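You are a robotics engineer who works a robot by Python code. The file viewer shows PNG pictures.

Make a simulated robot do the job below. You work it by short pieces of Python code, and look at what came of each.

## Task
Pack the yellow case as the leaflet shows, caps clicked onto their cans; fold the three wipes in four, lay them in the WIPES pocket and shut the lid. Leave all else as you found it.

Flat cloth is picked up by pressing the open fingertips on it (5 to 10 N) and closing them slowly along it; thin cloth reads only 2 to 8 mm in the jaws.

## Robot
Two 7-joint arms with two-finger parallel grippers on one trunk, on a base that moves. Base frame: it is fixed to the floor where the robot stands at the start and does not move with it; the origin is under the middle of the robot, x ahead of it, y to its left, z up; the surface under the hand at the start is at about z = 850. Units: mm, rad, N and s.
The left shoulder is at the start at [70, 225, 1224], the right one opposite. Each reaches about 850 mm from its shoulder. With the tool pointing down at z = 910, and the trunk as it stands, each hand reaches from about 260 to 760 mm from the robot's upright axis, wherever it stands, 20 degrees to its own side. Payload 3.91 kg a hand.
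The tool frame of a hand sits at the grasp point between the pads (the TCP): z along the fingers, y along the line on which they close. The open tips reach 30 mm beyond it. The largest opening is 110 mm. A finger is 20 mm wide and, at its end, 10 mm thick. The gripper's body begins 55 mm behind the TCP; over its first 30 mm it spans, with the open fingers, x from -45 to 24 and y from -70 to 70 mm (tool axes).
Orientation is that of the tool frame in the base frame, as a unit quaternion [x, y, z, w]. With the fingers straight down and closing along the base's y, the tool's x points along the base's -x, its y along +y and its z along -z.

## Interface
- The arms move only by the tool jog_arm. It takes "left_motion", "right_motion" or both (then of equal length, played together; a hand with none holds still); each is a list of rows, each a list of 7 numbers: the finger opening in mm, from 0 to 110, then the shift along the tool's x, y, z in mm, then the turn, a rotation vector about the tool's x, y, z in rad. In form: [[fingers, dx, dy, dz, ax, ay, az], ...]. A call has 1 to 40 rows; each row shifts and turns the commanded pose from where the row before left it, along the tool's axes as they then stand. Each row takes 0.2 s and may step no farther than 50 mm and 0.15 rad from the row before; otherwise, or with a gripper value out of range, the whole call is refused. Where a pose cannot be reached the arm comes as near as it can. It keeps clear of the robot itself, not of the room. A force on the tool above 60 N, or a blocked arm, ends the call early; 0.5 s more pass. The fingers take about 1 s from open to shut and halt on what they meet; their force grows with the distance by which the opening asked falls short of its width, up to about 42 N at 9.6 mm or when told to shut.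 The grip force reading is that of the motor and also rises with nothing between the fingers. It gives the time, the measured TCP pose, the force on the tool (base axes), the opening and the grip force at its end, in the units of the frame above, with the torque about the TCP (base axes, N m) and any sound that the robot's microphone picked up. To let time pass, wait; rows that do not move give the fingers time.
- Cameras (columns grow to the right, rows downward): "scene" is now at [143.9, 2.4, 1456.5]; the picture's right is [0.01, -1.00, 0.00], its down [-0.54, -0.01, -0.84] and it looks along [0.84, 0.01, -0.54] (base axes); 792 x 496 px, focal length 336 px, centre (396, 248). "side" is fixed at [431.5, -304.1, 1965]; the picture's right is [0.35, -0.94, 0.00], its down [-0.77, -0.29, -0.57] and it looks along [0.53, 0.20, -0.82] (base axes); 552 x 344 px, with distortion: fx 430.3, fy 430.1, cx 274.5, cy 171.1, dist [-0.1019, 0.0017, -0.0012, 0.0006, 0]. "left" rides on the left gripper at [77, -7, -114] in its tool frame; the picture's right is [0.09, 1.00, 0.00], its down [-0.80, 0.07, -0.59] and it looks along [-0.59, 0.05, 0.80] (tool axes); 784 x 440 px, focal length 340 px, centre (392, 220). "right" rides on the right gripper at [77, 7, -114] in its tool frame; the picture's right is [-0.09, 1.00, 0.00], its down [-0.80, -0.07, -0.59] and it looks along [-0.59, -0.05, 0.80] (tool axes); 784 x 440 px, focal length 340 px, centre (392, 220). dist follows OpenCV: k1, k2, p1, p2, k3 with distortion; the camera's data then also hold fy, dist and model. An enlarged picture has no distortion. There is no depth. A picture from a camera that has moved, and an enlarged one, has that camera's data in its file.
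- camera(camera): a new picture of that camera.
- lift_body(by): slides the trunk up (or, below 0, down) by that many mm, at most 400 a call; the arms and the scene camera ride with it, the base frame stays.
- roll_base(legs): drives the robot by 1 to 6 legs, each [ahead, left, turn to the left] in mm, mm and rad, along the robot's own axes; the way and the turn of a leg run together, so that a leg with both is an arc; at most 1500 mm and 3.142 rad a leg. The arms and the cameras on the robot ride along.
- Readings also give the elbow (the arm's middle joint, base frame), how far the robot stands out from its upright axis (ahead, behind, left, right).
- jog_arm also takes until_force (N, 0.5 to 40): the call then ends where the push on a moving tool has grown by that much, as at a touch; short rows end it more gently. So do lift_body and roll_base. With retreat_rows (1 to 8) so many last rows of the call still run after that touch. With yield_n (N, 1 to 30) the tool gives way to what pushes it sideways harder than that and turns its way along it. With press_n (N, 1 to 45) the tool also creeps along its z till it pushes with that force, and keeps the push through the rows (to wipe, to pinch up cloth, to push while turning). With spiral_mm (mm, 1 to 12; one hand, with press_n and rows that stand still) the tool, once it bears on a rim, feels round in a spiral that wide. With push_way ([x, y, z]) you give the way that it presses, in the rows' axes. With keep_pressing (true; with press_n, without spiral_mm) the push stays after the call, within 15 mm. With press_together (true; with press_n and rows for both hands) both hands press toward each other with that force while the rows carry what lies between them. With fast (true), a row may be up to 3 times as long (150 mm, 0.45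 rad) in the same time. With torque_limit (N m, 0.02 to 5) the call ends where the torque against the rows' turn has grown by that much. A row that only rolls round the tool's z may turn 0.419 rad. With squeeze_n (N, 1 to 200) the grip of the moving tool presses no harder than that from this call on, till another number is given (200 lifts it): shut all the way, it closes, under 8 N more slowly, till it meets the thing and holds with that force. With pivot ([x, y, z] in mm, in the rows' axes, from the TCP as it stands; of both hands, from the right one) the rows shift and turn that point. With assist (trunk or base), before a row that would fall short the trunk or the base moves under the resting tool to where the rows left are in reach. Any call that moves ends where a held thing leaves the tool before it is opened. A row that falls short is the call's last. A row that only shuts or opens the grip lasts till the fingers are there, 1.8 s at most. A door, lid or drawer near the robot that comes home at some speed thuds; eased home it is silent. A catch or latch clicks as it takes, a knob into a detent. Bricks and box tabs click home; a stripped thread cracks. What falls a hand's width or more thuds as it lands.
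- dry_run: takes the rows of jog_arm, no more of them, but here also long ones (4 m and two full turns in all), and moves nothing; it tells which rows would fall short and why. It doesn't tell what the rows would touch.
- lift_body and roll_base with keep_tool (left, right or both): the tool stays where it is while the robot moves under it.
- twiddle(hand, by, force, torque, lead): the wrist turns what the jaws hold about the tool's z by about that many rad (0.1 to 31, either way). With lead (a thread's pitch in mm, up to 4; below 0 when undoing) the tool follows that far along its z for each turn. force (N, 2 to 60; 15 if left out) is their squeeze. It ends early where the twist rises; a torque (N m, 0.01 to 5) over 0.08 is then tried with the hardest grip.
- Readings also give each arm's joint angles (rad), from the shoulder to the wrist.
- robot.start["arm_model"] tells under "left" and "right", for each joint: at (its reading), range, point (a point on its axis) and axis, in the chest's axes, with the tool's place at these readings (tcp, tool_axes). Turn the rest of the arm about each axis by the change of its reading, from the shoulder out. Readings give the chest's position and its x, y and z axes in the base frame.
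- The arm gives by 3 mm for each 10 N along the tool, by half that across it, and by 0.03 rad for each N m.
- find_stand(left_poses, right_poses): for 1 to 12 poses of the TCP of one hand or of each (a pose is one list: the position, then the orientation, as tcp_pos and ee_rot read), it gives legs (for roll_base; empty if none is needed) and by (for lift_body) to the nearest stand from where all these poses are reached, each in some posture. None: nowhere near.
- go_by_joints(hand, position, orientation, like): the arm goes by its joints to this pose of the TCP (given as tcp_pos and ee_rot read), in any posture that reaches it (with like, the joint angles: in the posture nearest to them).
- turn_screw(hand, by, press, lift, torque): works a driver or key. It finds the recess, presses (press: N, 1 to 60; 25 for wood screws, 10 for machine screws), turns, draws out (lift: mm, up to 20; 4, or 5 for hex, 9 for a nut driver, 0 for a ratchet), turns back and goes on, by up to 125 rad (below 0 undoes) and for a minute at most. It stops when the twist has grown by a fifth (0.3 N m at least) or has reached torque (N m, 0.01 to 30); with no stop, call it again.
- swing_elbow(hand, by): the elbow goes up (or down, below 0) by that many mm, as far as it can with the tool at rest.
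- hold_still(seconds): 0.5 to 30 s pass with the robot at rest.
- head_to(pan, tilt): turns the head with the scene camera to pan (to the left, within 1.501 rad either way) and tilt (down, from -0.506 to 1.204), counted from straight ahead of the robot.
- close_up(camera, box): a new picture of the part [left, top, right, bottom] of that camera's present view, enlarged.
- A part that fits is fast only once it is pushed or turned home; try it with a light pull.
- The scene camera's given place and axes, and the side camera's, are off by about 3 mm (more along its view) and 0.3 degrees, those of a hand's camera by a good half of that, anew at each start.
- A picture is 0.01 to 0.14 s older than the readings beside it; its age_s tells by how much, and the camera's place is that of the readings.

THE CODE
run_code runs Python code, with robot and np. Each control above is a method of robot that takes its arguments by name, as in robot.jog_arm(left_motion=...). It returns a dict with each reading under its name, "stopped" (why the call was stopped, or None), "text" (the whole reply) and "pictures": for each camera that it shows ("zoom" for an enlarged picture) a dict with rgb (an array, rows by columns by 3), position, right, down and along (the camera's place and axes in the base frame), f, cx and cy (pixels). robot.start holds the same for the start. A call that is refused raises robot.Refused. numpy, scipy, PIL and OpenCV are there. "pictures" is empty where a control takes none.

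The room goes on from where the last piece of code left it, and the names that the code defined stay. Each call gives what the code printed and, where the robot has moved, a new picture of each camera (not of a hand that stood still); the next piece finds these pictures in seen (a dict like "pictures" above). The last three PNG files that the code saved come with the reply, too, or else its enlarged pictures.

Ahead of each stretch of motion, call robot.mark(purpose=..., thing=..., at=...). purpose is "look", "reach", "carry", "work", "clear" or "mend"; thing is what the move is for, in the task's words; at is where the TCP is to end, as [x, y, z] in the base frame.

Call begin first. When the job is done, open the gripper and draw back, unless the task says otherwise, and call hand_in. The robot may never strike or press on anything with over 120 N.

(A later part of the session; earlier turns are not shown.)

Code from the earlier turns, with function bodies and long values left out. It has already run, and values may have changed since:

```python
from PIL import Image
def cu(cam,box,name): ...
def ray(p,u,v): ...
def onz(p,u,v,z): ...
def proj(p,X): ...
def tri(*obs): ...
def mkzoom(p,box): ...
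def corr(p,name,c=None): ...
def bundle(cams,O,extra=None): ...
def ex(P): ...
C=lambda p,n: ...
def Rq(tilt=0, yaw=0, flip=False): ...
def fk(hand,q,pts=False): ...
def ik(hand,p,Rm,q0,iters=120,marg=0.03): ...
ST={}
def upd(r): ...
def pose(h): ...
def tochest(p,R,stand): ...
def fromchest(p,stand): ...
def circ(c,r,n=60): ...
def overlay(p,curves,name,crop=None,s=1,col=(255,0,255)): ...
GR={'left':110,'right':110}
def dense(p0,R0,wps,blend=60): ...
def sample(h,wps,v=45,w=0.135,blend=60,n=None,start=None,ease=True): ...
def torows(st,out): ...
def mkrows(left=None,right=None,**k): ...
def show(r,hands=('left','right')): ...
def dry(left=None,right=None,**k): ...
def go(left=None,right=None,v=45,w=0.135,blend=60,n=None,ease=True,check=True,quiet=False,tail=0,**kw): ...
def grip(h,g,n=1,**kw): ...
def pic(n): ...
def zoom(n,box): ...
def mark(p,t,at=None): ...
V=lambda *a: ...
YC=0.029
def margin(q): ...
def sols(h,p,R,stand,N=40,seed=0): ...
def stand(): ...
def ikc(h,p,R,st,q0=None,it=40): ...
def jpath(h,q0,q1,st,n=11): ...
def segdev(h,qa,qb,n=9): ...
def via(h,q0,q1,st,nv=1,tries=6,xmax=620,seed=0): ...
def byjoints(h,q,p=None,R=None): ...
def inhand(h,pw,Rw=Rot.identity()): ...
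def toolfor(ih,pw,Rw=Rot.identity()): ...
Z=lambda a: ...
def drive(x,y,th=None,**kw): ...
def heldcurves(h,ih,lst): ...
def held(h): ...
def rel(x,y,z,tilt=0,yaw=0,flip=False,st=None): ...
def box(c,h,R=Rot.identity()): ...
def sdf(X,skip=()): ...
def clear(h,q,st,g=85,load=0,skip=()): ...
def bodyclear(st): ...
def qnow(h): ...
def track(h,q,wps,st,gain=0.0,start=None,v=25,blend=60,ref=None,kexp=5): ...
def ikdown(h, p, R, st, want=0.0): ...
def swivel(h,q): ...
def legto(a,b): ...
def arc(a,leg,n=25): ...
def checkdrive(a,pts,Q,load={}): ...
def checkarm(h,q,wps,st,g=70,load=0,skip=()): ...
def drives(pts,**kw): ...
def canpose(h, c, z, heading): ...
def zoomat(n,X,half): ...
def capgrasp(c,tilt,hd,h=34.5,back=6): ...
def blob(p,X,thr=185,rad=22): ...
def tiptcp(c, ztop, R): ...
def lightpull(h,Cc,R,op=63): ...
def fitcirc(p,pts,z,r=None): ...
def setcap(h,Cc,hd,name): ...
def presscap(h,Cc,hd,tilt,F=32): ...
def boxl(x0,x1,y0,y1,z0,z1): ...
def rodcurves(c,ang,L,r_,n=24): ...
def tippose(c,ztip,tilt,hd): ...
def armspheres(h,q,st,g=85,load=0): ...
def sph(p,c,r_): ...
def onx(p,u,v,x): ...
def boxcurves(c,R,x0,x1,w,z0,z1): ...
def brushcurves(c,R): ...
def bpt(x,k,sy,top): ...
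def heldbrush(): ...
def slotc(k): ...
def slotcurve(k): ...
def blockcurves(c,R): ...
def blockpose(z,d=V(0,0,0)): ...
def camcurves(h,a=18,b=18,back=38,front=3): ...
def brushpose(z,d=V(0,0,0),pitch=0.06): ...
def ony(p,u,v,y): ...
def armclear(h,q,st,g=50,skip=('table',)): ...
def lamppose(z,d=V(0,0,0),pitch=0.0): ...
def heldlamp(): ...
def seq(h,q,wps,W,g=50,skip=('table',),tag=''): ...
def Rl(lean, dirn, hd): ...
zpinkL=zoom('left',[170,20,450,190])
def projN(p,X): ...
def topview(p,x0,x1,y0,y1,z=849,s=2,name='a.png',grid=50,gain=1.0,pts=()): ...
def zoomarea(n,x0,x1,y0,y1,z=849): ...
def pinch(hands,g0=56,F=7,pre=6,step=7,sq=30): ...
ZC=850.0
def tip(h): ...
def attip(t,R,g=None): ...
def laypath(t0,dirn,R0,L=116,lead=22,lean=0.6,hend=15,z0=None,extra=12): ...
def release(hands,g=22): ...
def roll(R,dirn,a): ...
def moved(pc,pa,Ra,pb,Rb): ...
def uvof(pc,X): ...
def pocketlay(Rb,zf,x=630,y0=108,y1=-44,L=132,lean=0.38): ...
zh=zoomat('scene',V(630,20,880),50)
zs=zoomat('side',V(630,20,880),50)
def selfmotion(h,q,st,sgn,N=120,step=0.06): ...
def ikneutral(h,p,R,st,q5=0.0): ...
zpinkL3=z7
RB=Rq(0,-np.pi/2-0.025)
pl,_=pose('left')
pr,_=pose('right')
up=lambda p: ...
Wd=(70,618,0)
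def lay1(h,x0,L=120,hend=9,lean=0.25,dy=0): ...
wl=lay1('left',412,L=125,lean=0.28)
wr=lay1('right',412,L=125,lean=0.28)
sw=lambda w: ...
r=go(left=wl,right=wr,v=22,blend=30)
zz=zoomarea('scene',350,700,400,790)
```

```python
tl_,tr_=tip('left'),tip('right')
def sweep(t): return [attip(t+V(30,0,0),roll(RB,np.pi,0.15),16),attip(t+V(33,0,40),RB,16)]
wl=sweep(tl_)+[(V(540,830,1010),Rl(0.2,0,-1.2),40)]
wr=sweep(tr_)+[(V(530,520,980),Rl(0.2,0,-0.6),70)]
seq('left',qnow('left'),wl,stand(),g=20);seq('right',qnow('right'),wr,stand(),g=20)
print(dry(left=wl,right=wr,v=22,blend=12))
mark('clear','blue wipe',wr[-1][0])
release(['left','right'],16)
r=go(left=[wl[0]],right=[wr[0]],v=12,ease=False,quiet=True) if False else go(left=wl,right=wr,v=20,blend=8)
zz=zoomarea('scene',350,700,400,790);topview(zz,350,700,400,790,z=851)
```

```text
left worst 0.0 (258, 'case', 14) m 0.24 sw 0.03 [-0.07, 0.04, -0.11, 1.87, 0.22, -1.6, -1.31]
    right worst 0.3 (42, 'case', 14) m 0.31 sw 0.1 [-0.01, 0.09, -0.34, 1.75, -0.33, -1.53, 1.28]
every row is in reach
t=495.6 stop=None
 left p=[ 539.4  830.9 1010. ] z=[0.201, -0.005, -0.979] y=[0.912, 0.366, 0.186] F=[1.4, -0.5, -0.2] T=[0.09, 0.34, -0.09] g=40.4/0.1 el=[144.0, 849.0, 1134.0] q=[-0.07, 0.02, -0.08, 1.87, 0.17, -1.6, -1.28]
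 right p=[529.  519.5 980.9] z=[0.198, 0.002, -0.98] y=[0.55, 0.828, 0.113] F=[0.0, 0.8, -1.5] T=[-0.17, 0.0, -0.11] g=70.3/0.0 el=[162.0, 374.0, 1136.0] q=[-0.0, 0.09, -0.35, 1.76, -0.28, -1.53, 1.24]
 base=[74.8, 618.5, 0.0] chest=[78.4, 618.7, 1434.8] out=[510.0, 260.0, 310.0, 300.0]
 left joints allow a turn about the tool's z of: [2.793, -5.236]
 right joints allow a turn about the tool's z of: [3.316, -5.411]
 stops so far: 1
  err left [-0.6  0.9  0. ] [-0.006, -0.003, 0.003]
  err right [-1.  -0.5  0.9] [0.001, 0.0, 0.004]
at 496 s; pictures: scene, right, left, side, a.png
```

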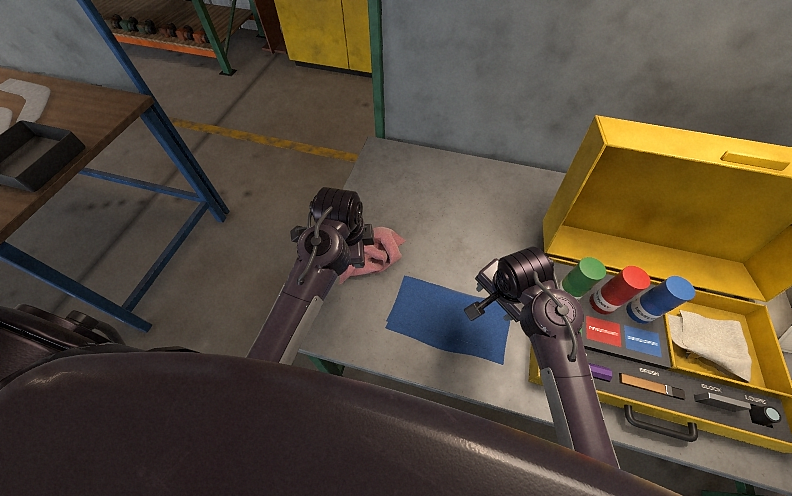

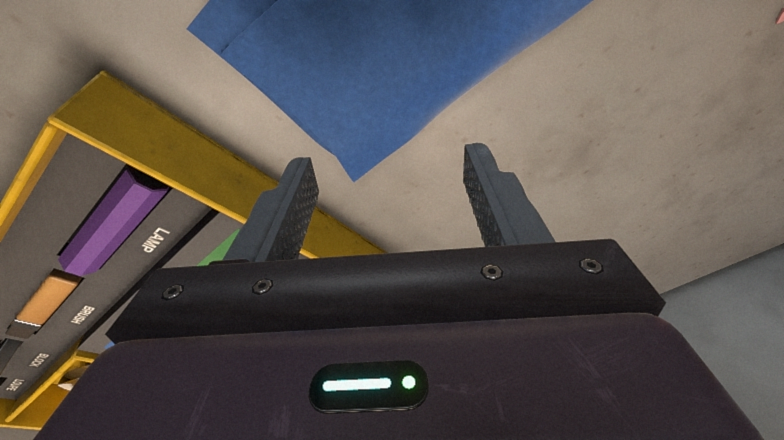

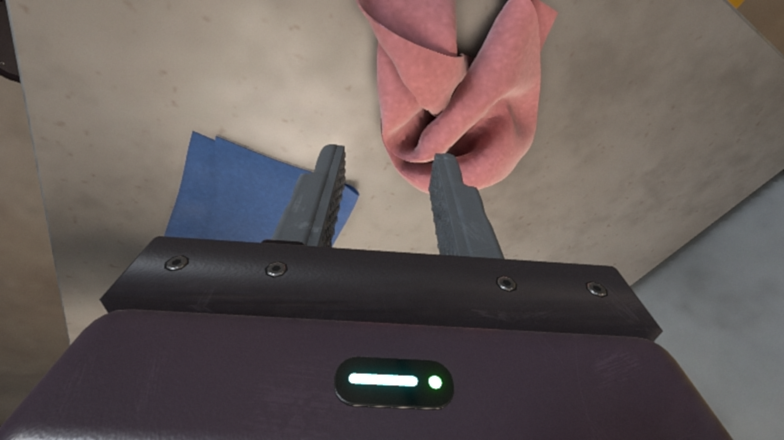

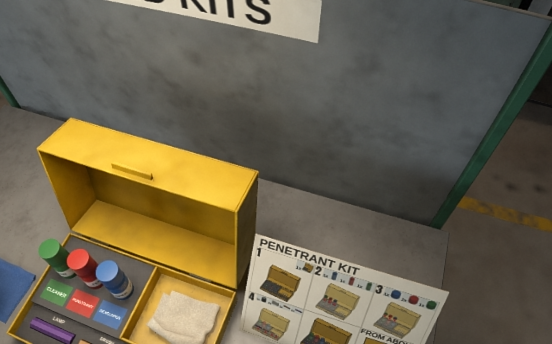

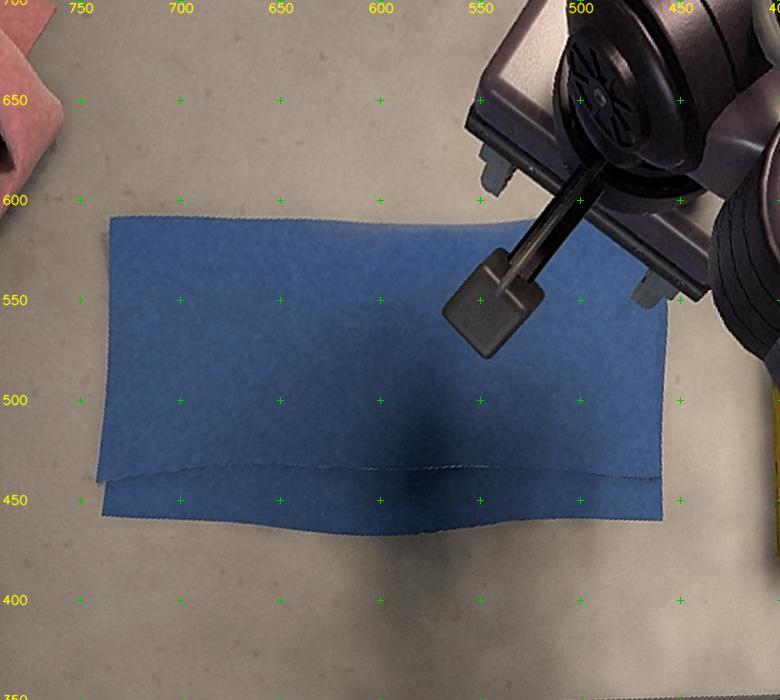

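```python
R2=Rq(0.25,0.0);G2=tiptcp(V(515,597.5,0),858,R2)
wr=[(G2+V(-3,-5,45),R2,60),(G2,R2,60)]
lift=[(G2+V(0,0,70),R2,0),(G2+V(-8,-30,150),R2,0),(G2+V(-10,-70,212),R2,0)]
print(dry(right=wr+lift,v=30))
q1=seq('right',qnow('right'),wr+lift,stand())
Rb=Rq(0.25,YC)
def pocketlay2(Rb,zf,x=634,y0=-76,y1=70,L=132,leans=(0.25,0.28,0.26,0.2,0.14,0.1),hend=20):
    dy=y1-y0;out=[]
    for (h,f),a in zip(((L+18,0),(L-2,0.14),(0.82*L,0.46),(0.55*L,0.78),(0.3*L,0.95),(hend,1)),leans):
        y=y0+f*dy;out.append(attip(V(x-YC*(y-19),y,zf+h),roll(Rb,-np.pi/2+YC,a),0))
    return out
lay=pocketlay2(Rb,868)
for yb in (200,260,320):
    W2=(75,yb,0,1435);print(yb);checkdrive(stand(),[W2[:3]],{'left':qnow('left'),'right':q1})
    seq('right',q1,[attip(V(515,70,1075),Rb,0),attip(V(600,-45,1070),Rb,0)]+lay,W2,g=10,skip=('table','case'))
```

```text
every row is in reach
    right worst 0.0 (101, 'case', 20) m 0.15 sw -0.1 [-0.04, -0.09, -0.24, 2.07, -0.57, -1.86, 0.76]
200
 to (75, 200) leg [0.2, -418.5, 0.0] body (342, 'case') {'left': (48, 'cans', 23), 'right': (96, 'cans', 20)}
    right worst 0.0 (11, 'cans', 14) m 0.15 sw 0.4 [0.32, 0.17, -0.49, 1.26, -0.35, -1.26, 0.76]
260
 to (75, 260) leg [0.2, -358.5, 0.0] body (342, 'case') {'left': (82, 'case', 20), 'right': (96, 'cans', 20)}
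    right worst 0.0 (11, 'cans', 14) m 0.15 sw 0.36 [0.25, 0.2, -0.32, 1.31, -0.33, -1.25, 0.59]
320
 to (75, 320) leg [0.2, -298.5, 0.0] body (342, 'case') {'left': (124, 'table', 20), 'right': (96, 'cans', 20)}
    right worst 0.0 (11, 'cans', 14) m 0.15 sw 0.3 [0.2, 0.2, -0.14, 1.32, -0.31, -1.24, 0.39]
at 496 s; pictures: scene, side
```

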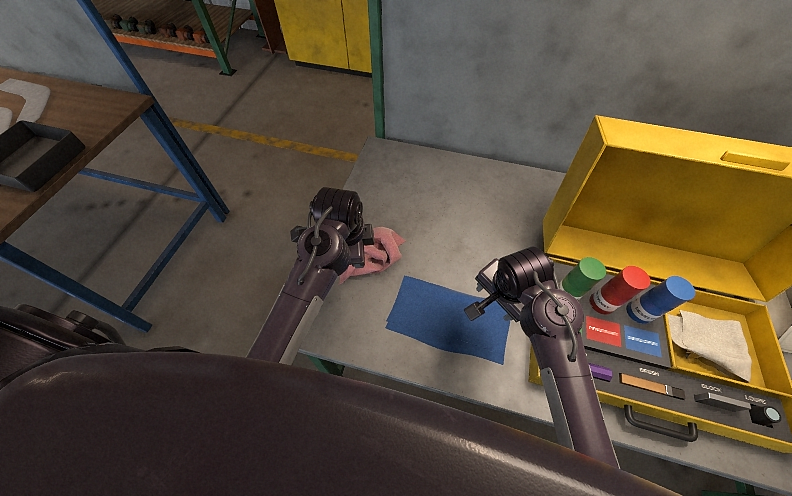

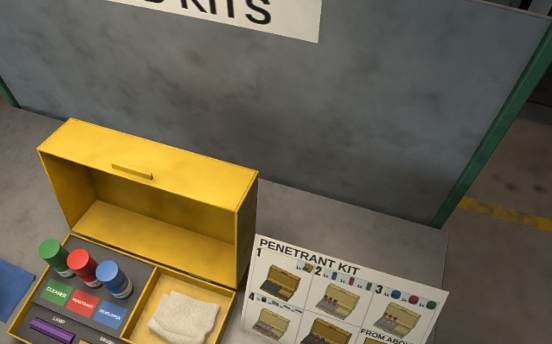

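```python
def pinch2(hands,**k):
    r=pinch(hands,**k)
    if r['stopped'] and 'left the tool' in r['stopped']:
        r=upd(robot.jog_arm(**{h+'_motion':[[0,0,0,0,0,0,0]] for h in hands}));show(r,hands)
    return r
mark('reach','blue wipe',G2+V(0,0,-6))
r=go(right=wr,v=30)
r=pinch2(['right'],g0=60,F=8,pre=4,step=10)
zz=zoomarea('scene',350,700,400,790);topview(zz,350,700,400,790,z=851)
```

```text
t=497.4 stop=None
 right p=[516.1 598.6 888.3] z=[0.246, -0.001, -0.969] y=[0.006, 1.0, 0.001] F=[1.4, 0.5, 0.0] T=[-0.21, 0.22, 0.09] g=60.2/0.1 el=[226.0, 346.0, 1150.0] q=[0.23, 0.21, -0.82, 1.41, -0.38, -1.23, 1.2]
 base=[74.8, 618.5, 0.0] chest=[78.7, 618.9, 1435.1] out=[510.0, 260.0, 310.0, 350.0]
 right joints allow a turn about the tool's z of: [2.269, -6.109]
 stops so far: 1
  err right [ 0.3  1.1 -0.9] [0.001, 0.001, -0.006]
t=502.4 stop=None
 right p=[519.9 599.4 882.3] z=[0.256, 0.006, -0.967] y=[-0.003, 1.0, 0.006] F=[-0.3, 0.5, 8.0] T=[-0.14, 0.13, 0.01] g=3.2/26.1 el=[230.0, 347.0, 1151.0] q=[0.25, 0.2, -0.84, 1.38, -0.36, -1.19, 1.19]
 base=[74.7, 618.5, 0.0] chest=[77.3, 618.9, 1435.1] out=[510.0, 260.0, 310.0, 350.0]
 right joints allow a turn about the tool's z of: [2.094, -6.109]
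 stops so far: 1
at 502 s; pictures: scene, right, side, a.png
```

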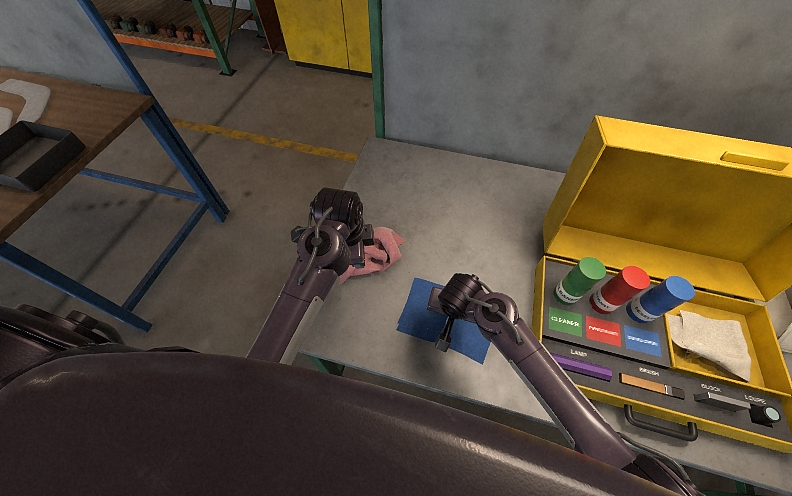

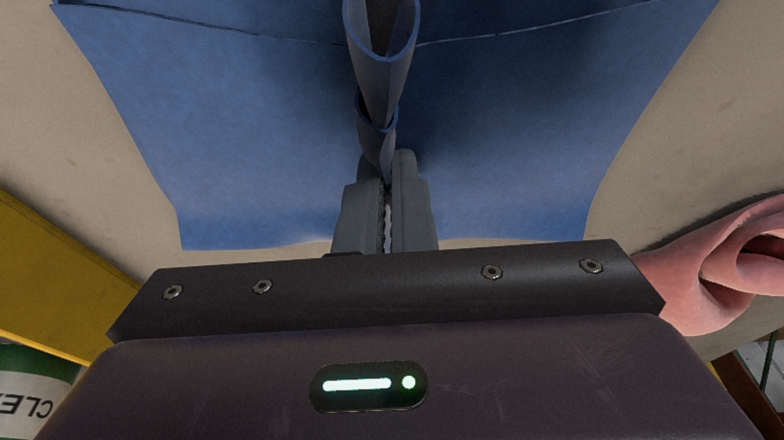

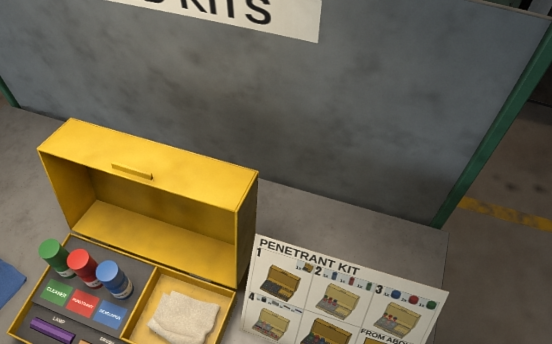

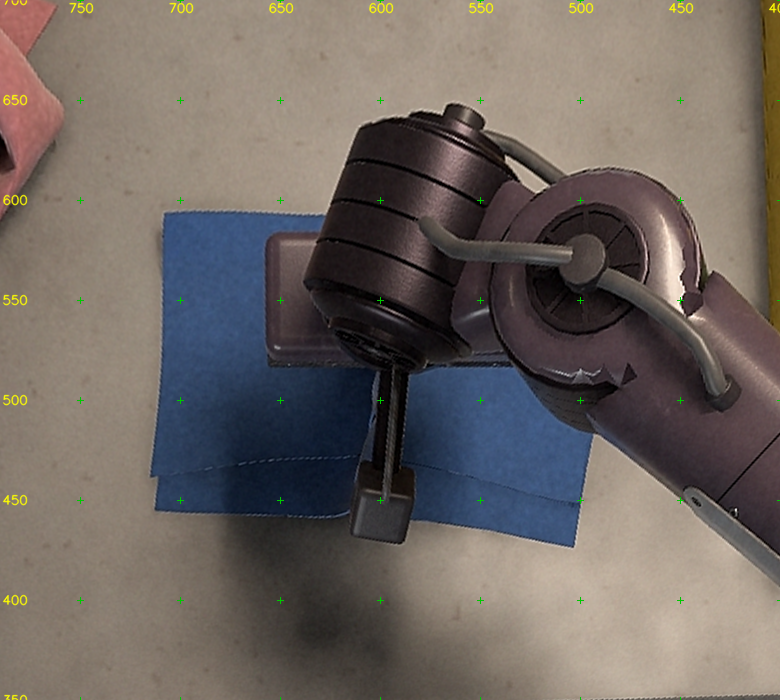

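```python
p,R=pose('right')
lift=[(p+V(0,0,70),R2,0),(p+V(-8,-30,155),R2,0),(p+V(-14,-70,222),R2,0)]
mark('carry','blue wipe',lay[-1][0])
r=go(right=lift,v=24)
hb1=zoomat('scene',tip('right')+V(0,0,-70),50);Image.fromarray(np.clip(hb1['rgb']*1.4,0,255).astype(np.uint8)).save('a.png');hbp1=pose('right')
hs1=zoomat('side',tip('right')+V(0,0,-70),50);Image.fromarray(np.clip(hs1['rgb']*1.4,0,255).astype(np.uint8)).save('b.png')
Image.fromarray(pic('left')['rgb']).save('c.png')
```

```text
t=506.0 stop=None
 right p=[ 507.2  529.1 1099.3] z=[0.236, -0.008, -0.972] y=[0.003, 1.0, -0.008] F=[0.2, -0.2, -0.4] T=[-0.08, 0.05, 0.1] g=3.2/25.7 el=[157.0, 433.0, 1138.0] q=[-0.02, -0.12, -0.23, 2.05, -0.63, -1.87, 0.8]
 base=[74.8, 618.5, 0.0] chest=[78.5, 618.9, 1435.4] out=[510.0, 260.0, 310.0, 290.0]
 right joints allow a turn about the tool's z of: [3.142, -0.175]
 stops so far: 1
  err right [ 1.3 -0.3 -5. ] [-0.008, 0.011, -0.003]
at 507 s; pictures: scene, right, side, a.png, b.png, c.png
```

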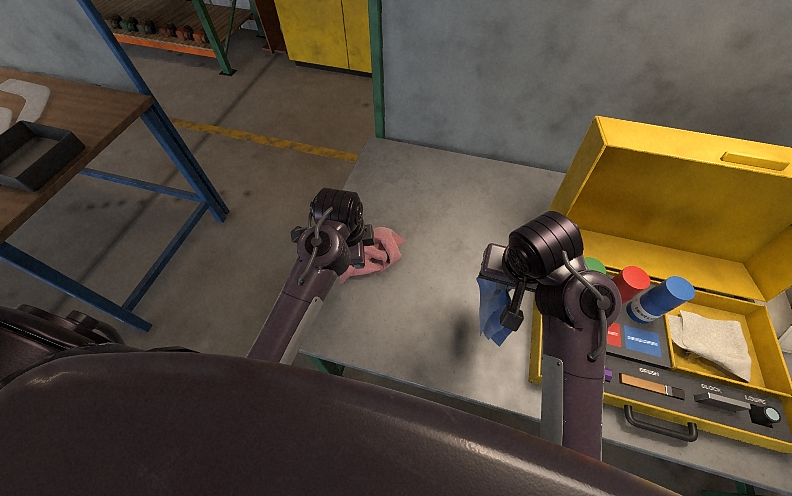

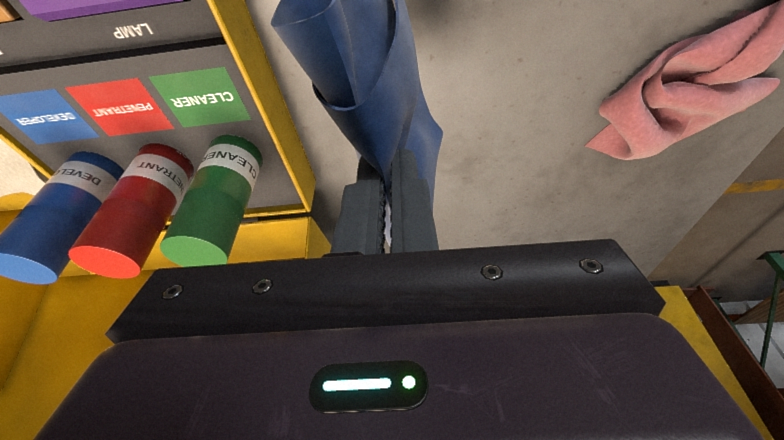

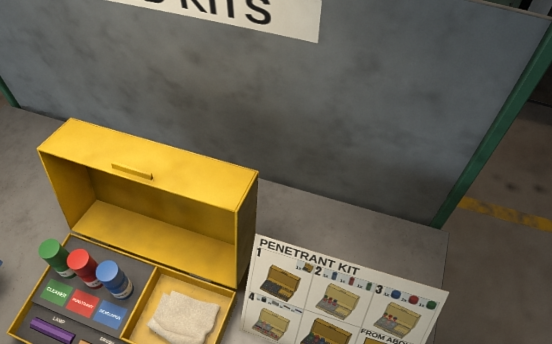

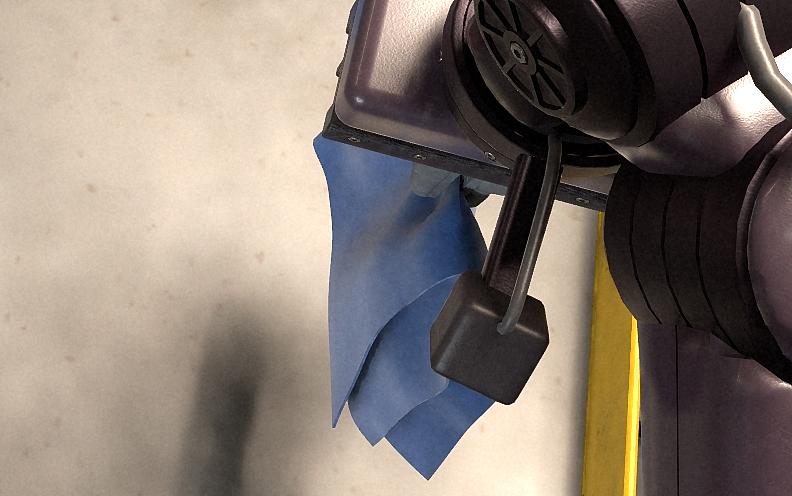

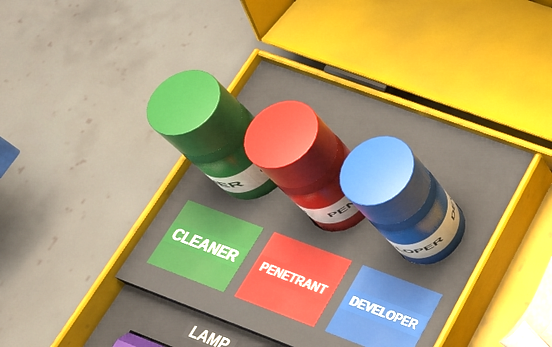

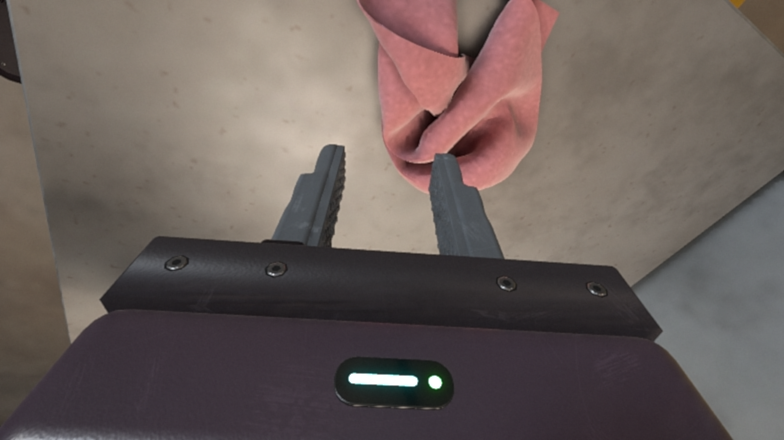

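```python
Wd=(70,290,0)
checkdrive(stand(),[Wd],{'left':qnow('left'),'right':qnow('right')})
mark('carry','blue wipe',lay[-1][0])
r=drives([Wd])
lay=pocketlay2(Rb,868,y1=67)
t=tip('right');print(t)
carry=[attip(V(525,80,1088),Rb,0),attip(V(615,-55,1075),roll(Rb,-np.pi/2,0.15),0)]
seq('right',qnow('right'),carry+lay,stand(),g=10,skip=('table','case'))
print(dry(right=carry+lay,v=35))
r=go(right=carry+lay[:1],v=28,blend=50)
zh=zoomat('scene',V(630,0,920),55);Image.fromarray(zh['rgb']).save('a.png')
zs=zoomat('side',V(630,0,920),55);Image.fromarray(zs['rgb']).save('b.png')
```

```text
to (70, 290) leg [-4.8, -328.5, 0.0] body (344, 'case') {'left': (102, 'case', 20), 'right': (95, 'cans', 20)}
t=509.1 stop=None
 left p=[ 533.6  511.8 1008.9] z=[0.203, -0.006, -0.979] y=[0.91, 0.369, 0.187] F=[2.3, 0.4, -1.7] T=[0.01, 0.38, -0.06] g=40.4/0.1 el=[138.0, 527.0, 1135.0] q=[-0.07, 0.02, -0.08, 1.87, 0.17, -1.59, -1.28]
 right p=[ 502.   210.2 1099.7] z=[0.238, -0.008, -0.971] y=[0.001, 1.0, -0.008] F=[1.4, -1.3, -0.7] T=[0.14, 0.18, 0.03] g=3.2/25.2 el=[153.0, 111.0, 1138.0] q=[-0.02, -0.12, -0.23, 2.05, -0.63, -1.87, 0.81]
 base=[71.0, 295.4, -0.004] chest=[73.6, 299.8, 1435.4] out=[510.0, 260.0, 310.0, 280.0]
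 stops so far: 1
[ 509.1  210.  1070.6]
    right worst 0.0 (14, 'cans', 14) m 0.13 sw 0.37 [0.24, 0.23, -0.24, 1.29, -0.4, -1.23, 0.56]
right hand would fall short: row 2, 3, 4, 5, 6, 7, 8 (row 2: the arm would meet the robot's body; short by 4.0 mm and 0.0 rad; another posture of the arm reaches the last pose; with assist the robot looks for a place from which the rows are in reach)
Traceback (most recent call last):
  File "code182", line 10, in <module>
    r=go(right=carry+lay[:1],v=28,blend=50)
  File "code16", line 70, in go
    if 'every row is in reach' not in t: raise RuntimeError(t)
                                         ^^^^^^^^^^^^^^^^^^^^^
RuntimeError: right hand would fall short: row 3, 4, 5, 6, 7, 8, 9, 10 (row 3: the arm would meet the robot's body; short by 23.0 mm and 0.0 rad; another posture of the arm reaches the last pose; with assist the robot looks for a place from which the rows are in reach)
at 510 s; pictures: scene, right, left, side
```

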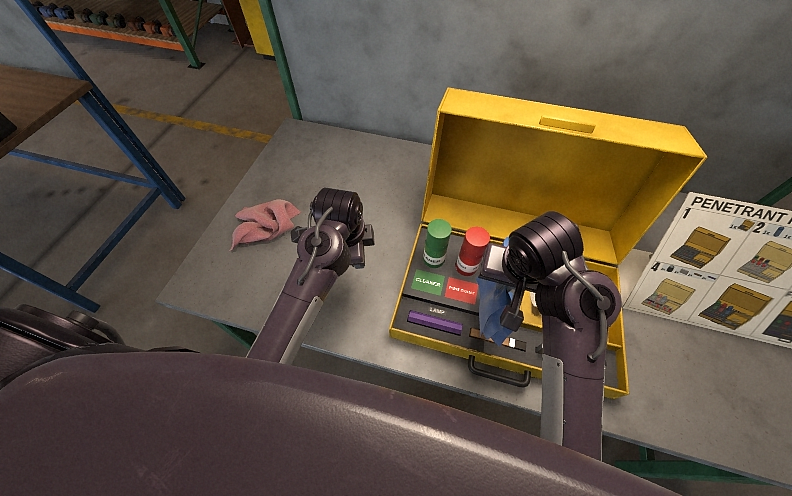

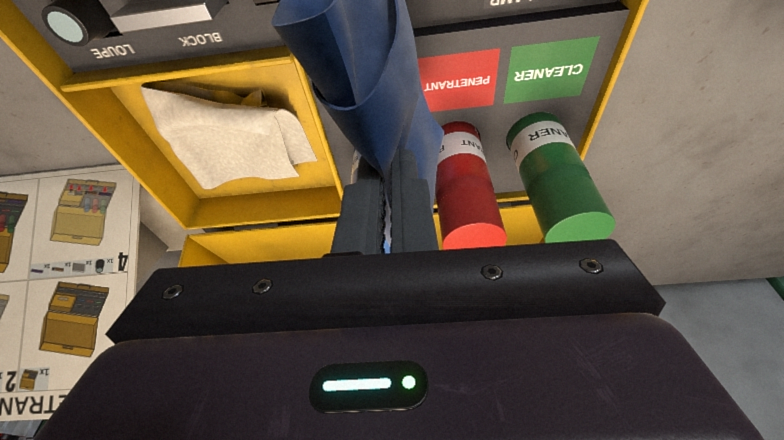

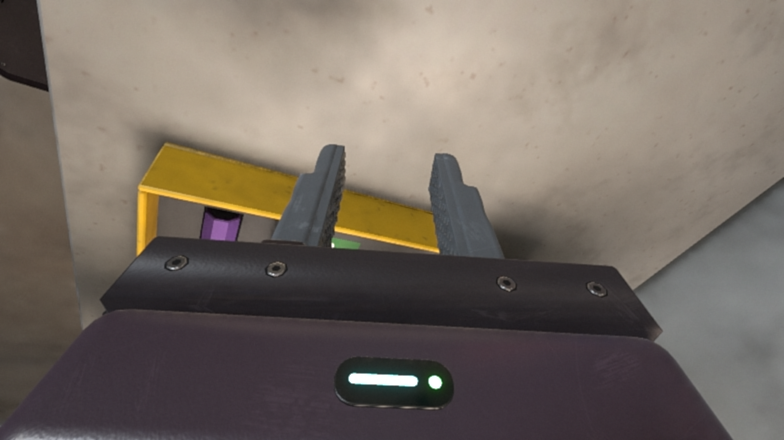

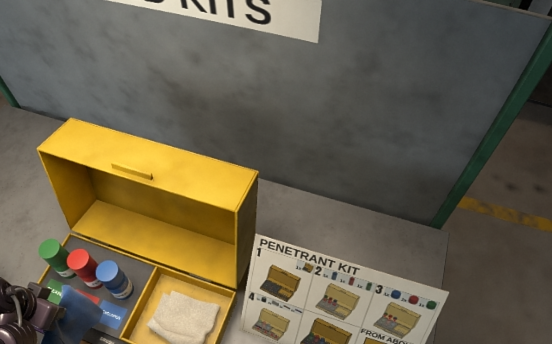

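```python
for tl,z,x in [(0.33,1072,530),(0.38,1075,530),(0.45,1078,530)]:
    Rm=Rq(tl,YC)
    carry=[attip(V(x,110,z),Rm,0),attip(V(615,-45,1060),roll(Rq((tl+0.25)/2,YC),-np.pi/2,0.12),0)]
    print(tl,dry(right=carry+lay,v=28,blend=50))
```

```text
0.33 right hand would fall short: row 4, 5, 6, 7, 8, 9, 10 (row 4: the arm would meet the robot's body; short by 9.0 mm and 0.0 rad; another posture of the arm reaches the last pose; with assist the robot looks for a place from which the rows are in reach)
0.38 right hand would fall short: row 6, 7, 8, 9, 10 (row 6: the arm would meet the robot's body; short by 15.0 mm and 0.017 rad; another posture of the arm reaches the last pose; with assist the robot looks for a place from which the rows are in reach)
0.45 every row is in reach
at 510 s; pictures: scene, side
```

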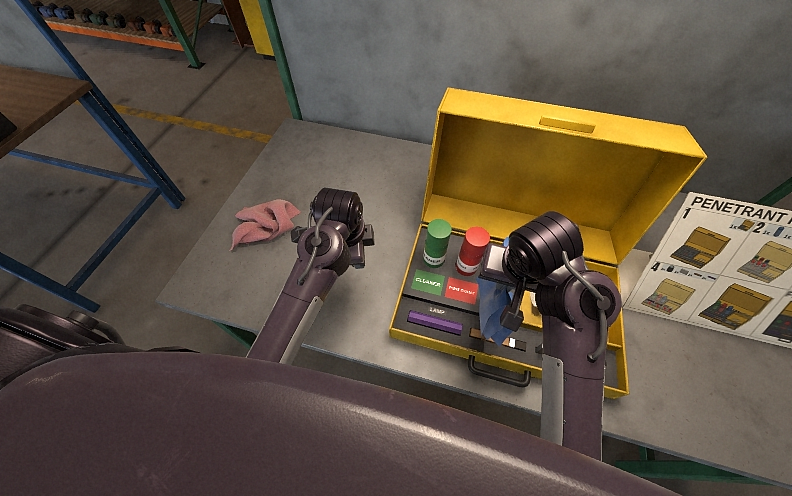

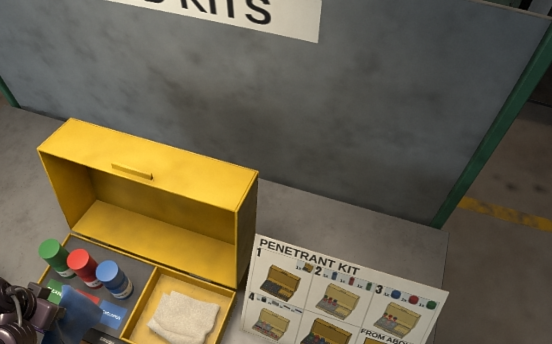

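```python
mark('carry','blue wipe',lay[-1][0])
r=go(right=carry+lay[:1],v=26,blend=50)
zh=zoomat('scene',V(630,0,920),55);Image.fromarray(zh['rgb']).save('a.png')
zs=zoomat('side',V(630,0,920),55);Image.fromarray(zs['rgb']).save('b.png')
```

```text
t=514.5 stop=None
 right p=[ 628.6  -71.  1046.3] z=[0.253, -0.235, -0.938] y=[-0.024, 0.968, -0.249] F=[0.4, -1.1, -0.4] T=[0.13, 0.02, -0.08] g=3.2/25.3 el=[233.0, -7.0, 1160.0] q=[0.26, 0.25, 0.15, 1.55, -0.58, -1.54, 0.34]
 base=[67.0, 297.1, 0.005] chest=[74.6, 295.0, 1435.5] out=[590.0, 260.0, 310.0, 410.0]
 right joints allow a turn about the tool's z of: [4.712, -4.712]
 stops so far: 1
  err right [-0.5 -2.   0.1] [-0.002, 0.0, -0.004]
at 515 s; pictures: scene, right, side, a.png, b.png
```

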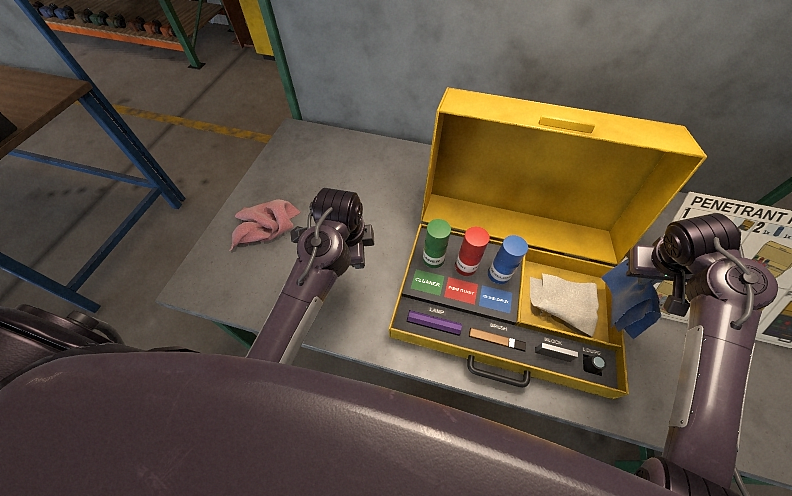

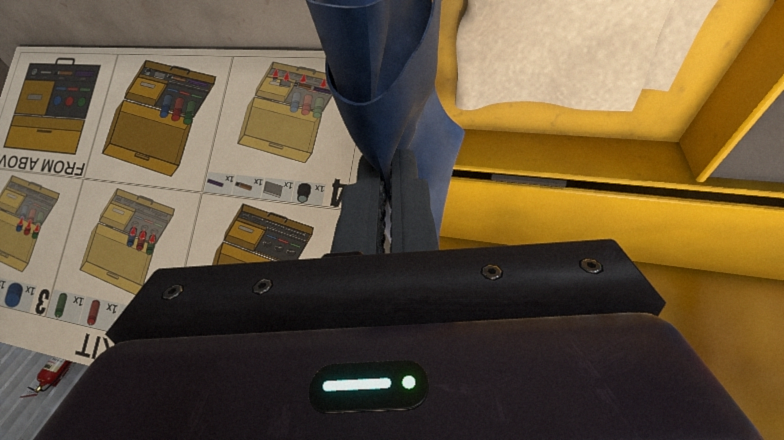

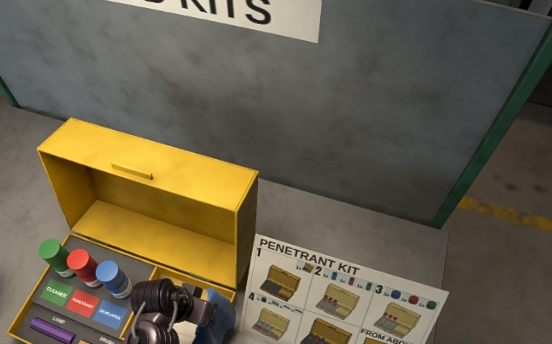

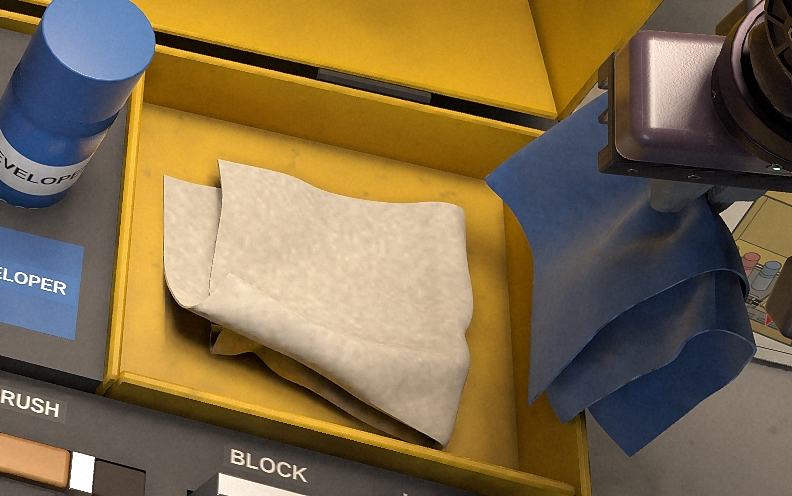

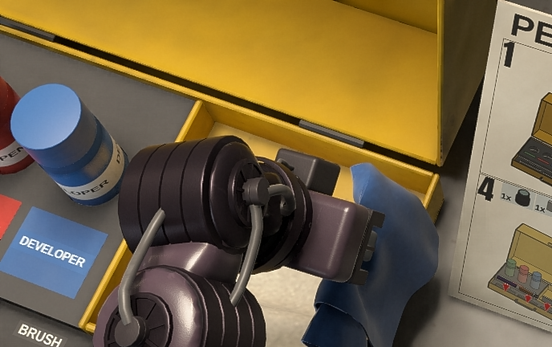

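```python
prr=pic('right');t=tip('right');print(t)
print('far corner',tri((zh,487,180),(prr,463,131)))
p2,R2n=pose('right');c1=moved(hb1,hbp1[0],hbp1[1],p2,R2n)
for nm,a,b in[('far',(314,140),(487,180)),('c1',(335,428),(531,404)),('c2',(374,446),(565,424)),('c3',(428,479),(632,456))]:
    X,e=tri((c1,*a),(zh,*b));print(nm,X,e,np.linalg.norm(X-t))
print(onz(zs,352,168,1000),onz(zs,352,168,900))
```

```text
[ 636.2  -78.1 1018.1]
far corner (array([691.9, -49. , 909.5]), [0.7, 0.7])
far [755.8 -96.2 817.3] [1.5, 1.5] 234.4886408930992
c1 [ 659.2 -170.   726.4] [8.9, 8.9] 306.7880235549643
c2 [ 676.5 -213.2  682.1] [7.4, 7.4] 364.4669176067339
c3 [ 662.  -242.   697.2] [4.3, 4.3] 361.3285348601898
[ 690.   -43.4 1000. ] [716.7 -16.4 900. ]
at 515 s; pictures: none, as the robot has not moved
```

```python
pts=[(-88,986,0.25),(-82,972,0.27),(-42,964,0.27),(12,944,0.2),(50,913,0.14),(67,890,0.1)]
lay=[attip(V(634-YC*(y-19),y,z),roll(Rb,-np.pi/2+YC,a),0) for y,z,a in pts]
seq('right',qnow('right'),lay,stand(),g=10,skip=('table','case'))
mark('carry','blue wipe',lay[-1][0])
r=go(right=lay,v=17,blend=20)
zh=zoomat('scene',V(630,20,880),50);Image.fromarray(zh['rgb']).save('a.png')
zs=zoomat('side',V(630,20,880),50);Image.fromarray(zs['rgb']).save('b.png')
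```

```text
right worst 0.0 (14, 'cans', 14) m 0.54 sw 0.35 [0.24, 0.21, -0.21, 1.29, -0.36, -1.24, 0.51]
t=518.4 stop=None
 right p=[624.2  70.6 918.5] z=[0.254, -0.087, -0.963] y=[-0.032, 0.995, -0.099] F=[1.1, -1.0, 0.6] T=[0.05, 0.07, 0.1] g=3.2/25.6 el=[229.0, 10.0, 1155.0] q=[0.24, 0.22, -0.23, 1.31, -0.38, -1.23, 0.55]
 base=[67.0, 297.1, 0.005] chest=[74.5, 295.5, 1435.9] out=[580.0, 260.0, 310.0, 350.0]
 right joints allow a turn about the tool's z of: [2.269, -5.585]
 stops so far: 1
  err right [-0.9  0.9 -0.4] [0.001, -0.003, 0.003]
at 518 s; pictures: scene, right, side, a.png, b.png
```

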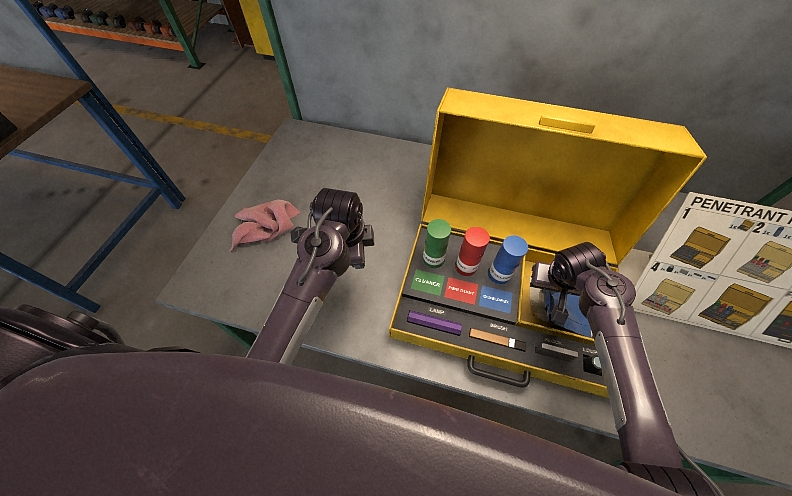

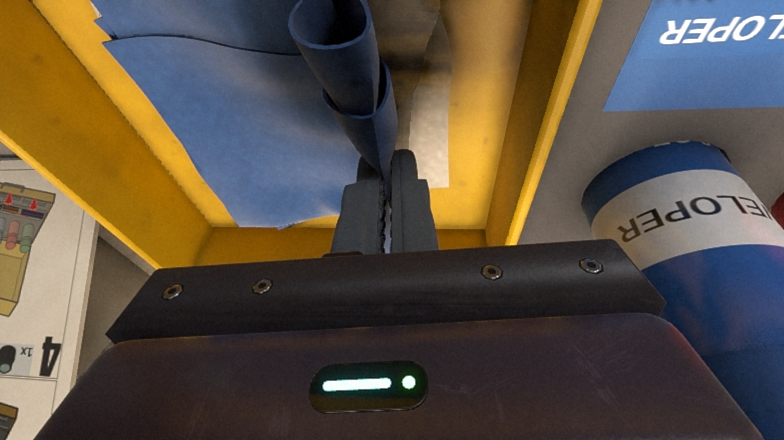

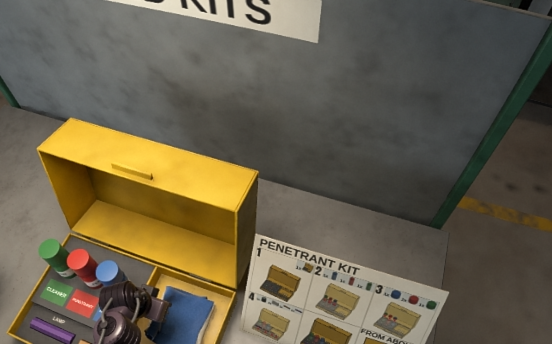

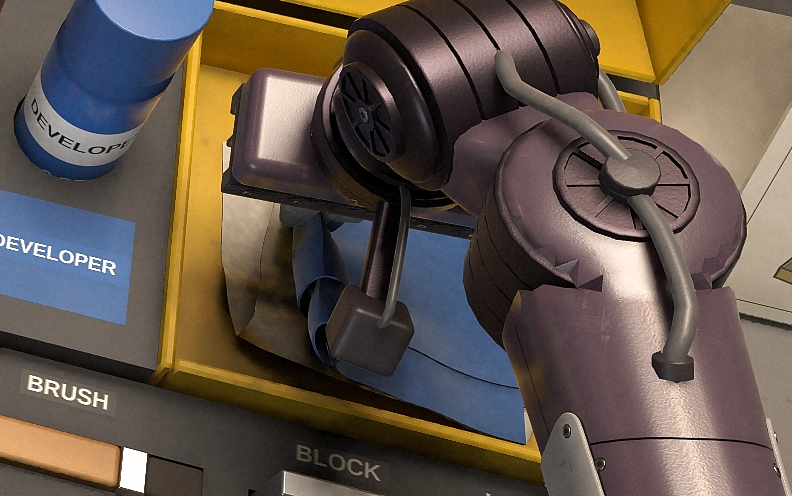

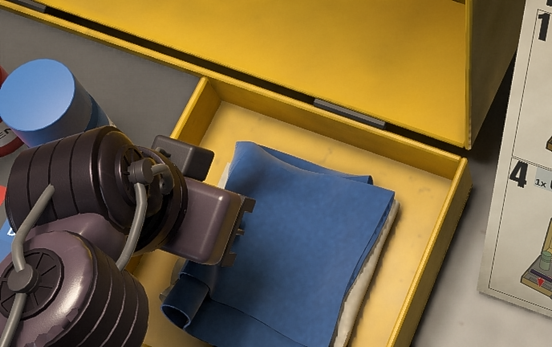

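```python
t=tip('right')
wr=[attip(t+V(0,24,-1),roll(Rb,np.pi/2,0.13),16),attip(t+V(-2,26,40),roll(Rb,np.pi/2,0.13),16),attip(V(600,40,1000),Rq(0.4,0),30),attip(V(520,150,1040),Rq(0.5,-0.2),40)]
seq('right',qnow('right'),wr,stand(),g=18,skip=('table','case'));print(dry(right=wr[:3],v=18,blend=8))
mark('clear','blue wipe',wr[2][0])
release(['right'],16)
r=go(right=wr[:3],v=18,blend=8)
zh=zoomat('scene',V(630,20,880),50);Image.fromarray(zh['rgb']).save('a.png')
zs=zoomat('side',V(630,20,880),50);Image.fromarray(zs['rgb']).save('b.png')
```

```text
right worst 0.1 (8, 'cans', 14) m 0.37 sw 0.44 [-0.07, 0.45, -0.46, 2.14, -0.31, -1.5, 1.11]
every row is in reach
t=526.4 stop=None
 right p=[ 589.    39.8 1028.5] z=[0.386, 0.007, -0.922] y=[-0.005, 1.0, 0.005] F=[0.9, 1.4, -2.4] T=[-0.2, 0.14, -0.07] g=30.3/0.0 el=[173.0, 54.0, 1138.0] q=[0.04, 0.04, 0.2, 1.78, -0.71, -1.4, 0.53]
 base=[67.0, 297.1, 0.005] chest=[74.0, 295.5, 1435.8] out=[540.0, 260.0, 310.0, 350.0]
 right joints allow a turn about the tool's z of: [3.142, -4.887]
 stops so far: 1
  err right [ 0.7 -0.2  0.9] [0.005, 0.003, 0.005]
at 526 s; pictures: scene, right, side, a.png, b.png
```

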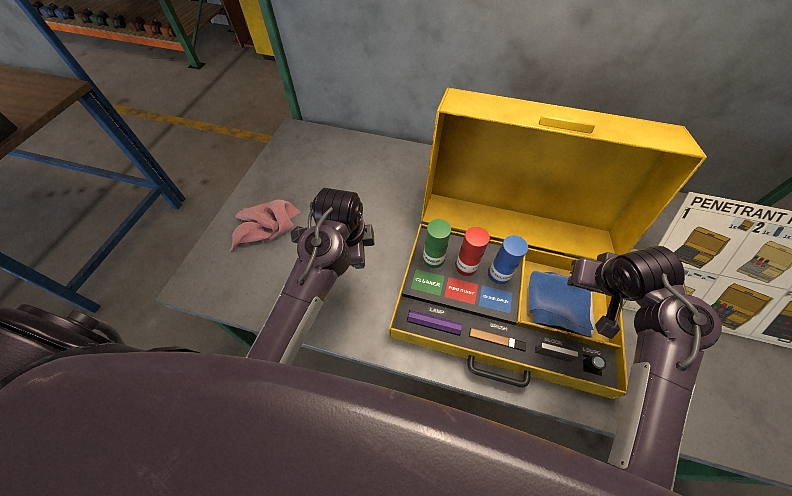

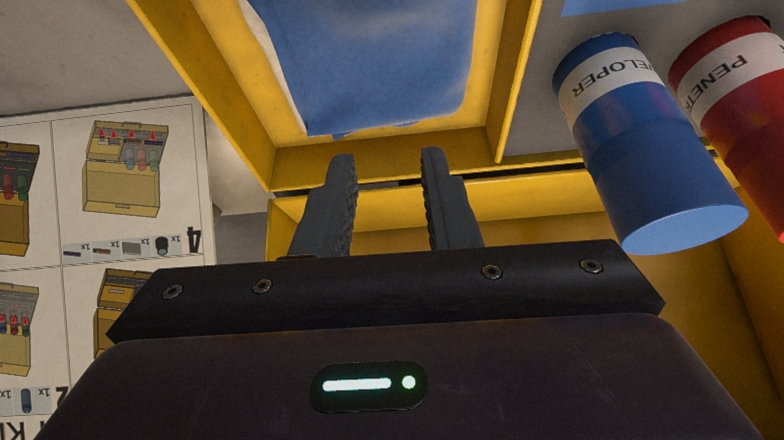

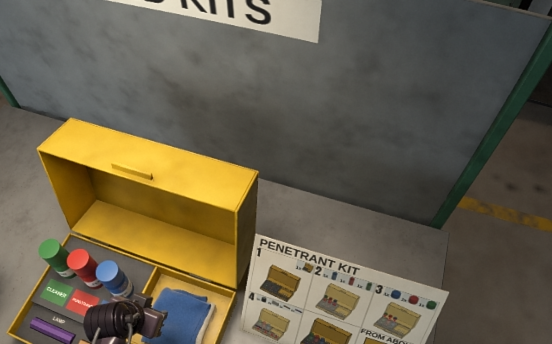

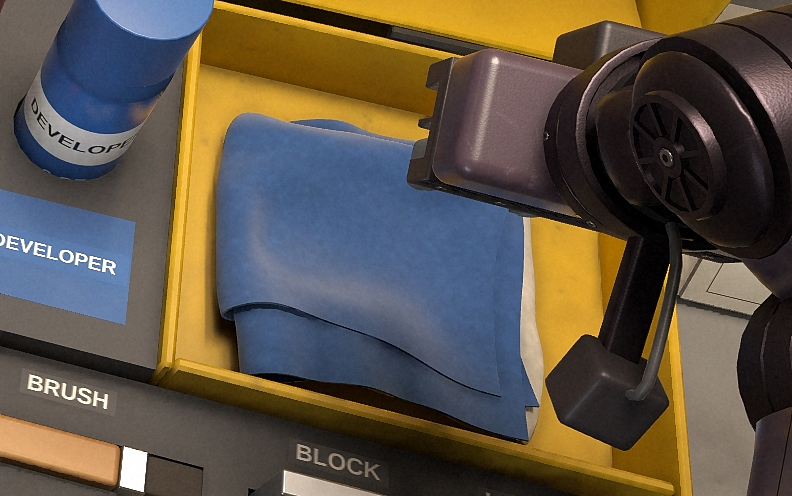

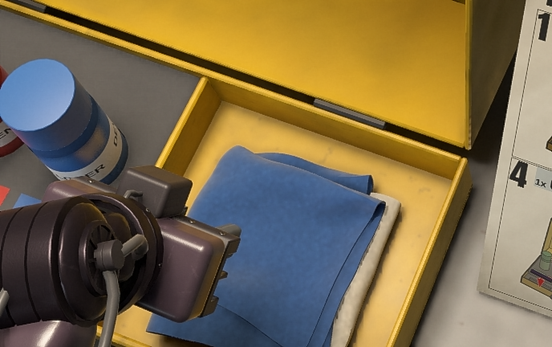

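```python
print('blue far-left',tri((zh,240,114),(zs,240,146)));print('blue near-left',tri((zh,240,374),(zs,147,331)))
zz=zoomat('scene',V(660,800,860),30);topview(zz,560,760,720,920,z=851,s=3.5,name='a.png',grid=25)
topview(zpinkL3,560,760,720,920,z=851,s=3.5,name='b.png',grid=25)
topview(zpinkL,560,760,720,920,z=851,s=3.5,name='c.png',grid=25)
```

```text
blue far-left (array([694.3,  95.4, 862. ]), [0.4, 0.4])
blue near-left (array([543.3,  87.4, 876. ]), [0.4, 0.4])
at 526 s; pictures: a.png, b.png, c.png
```

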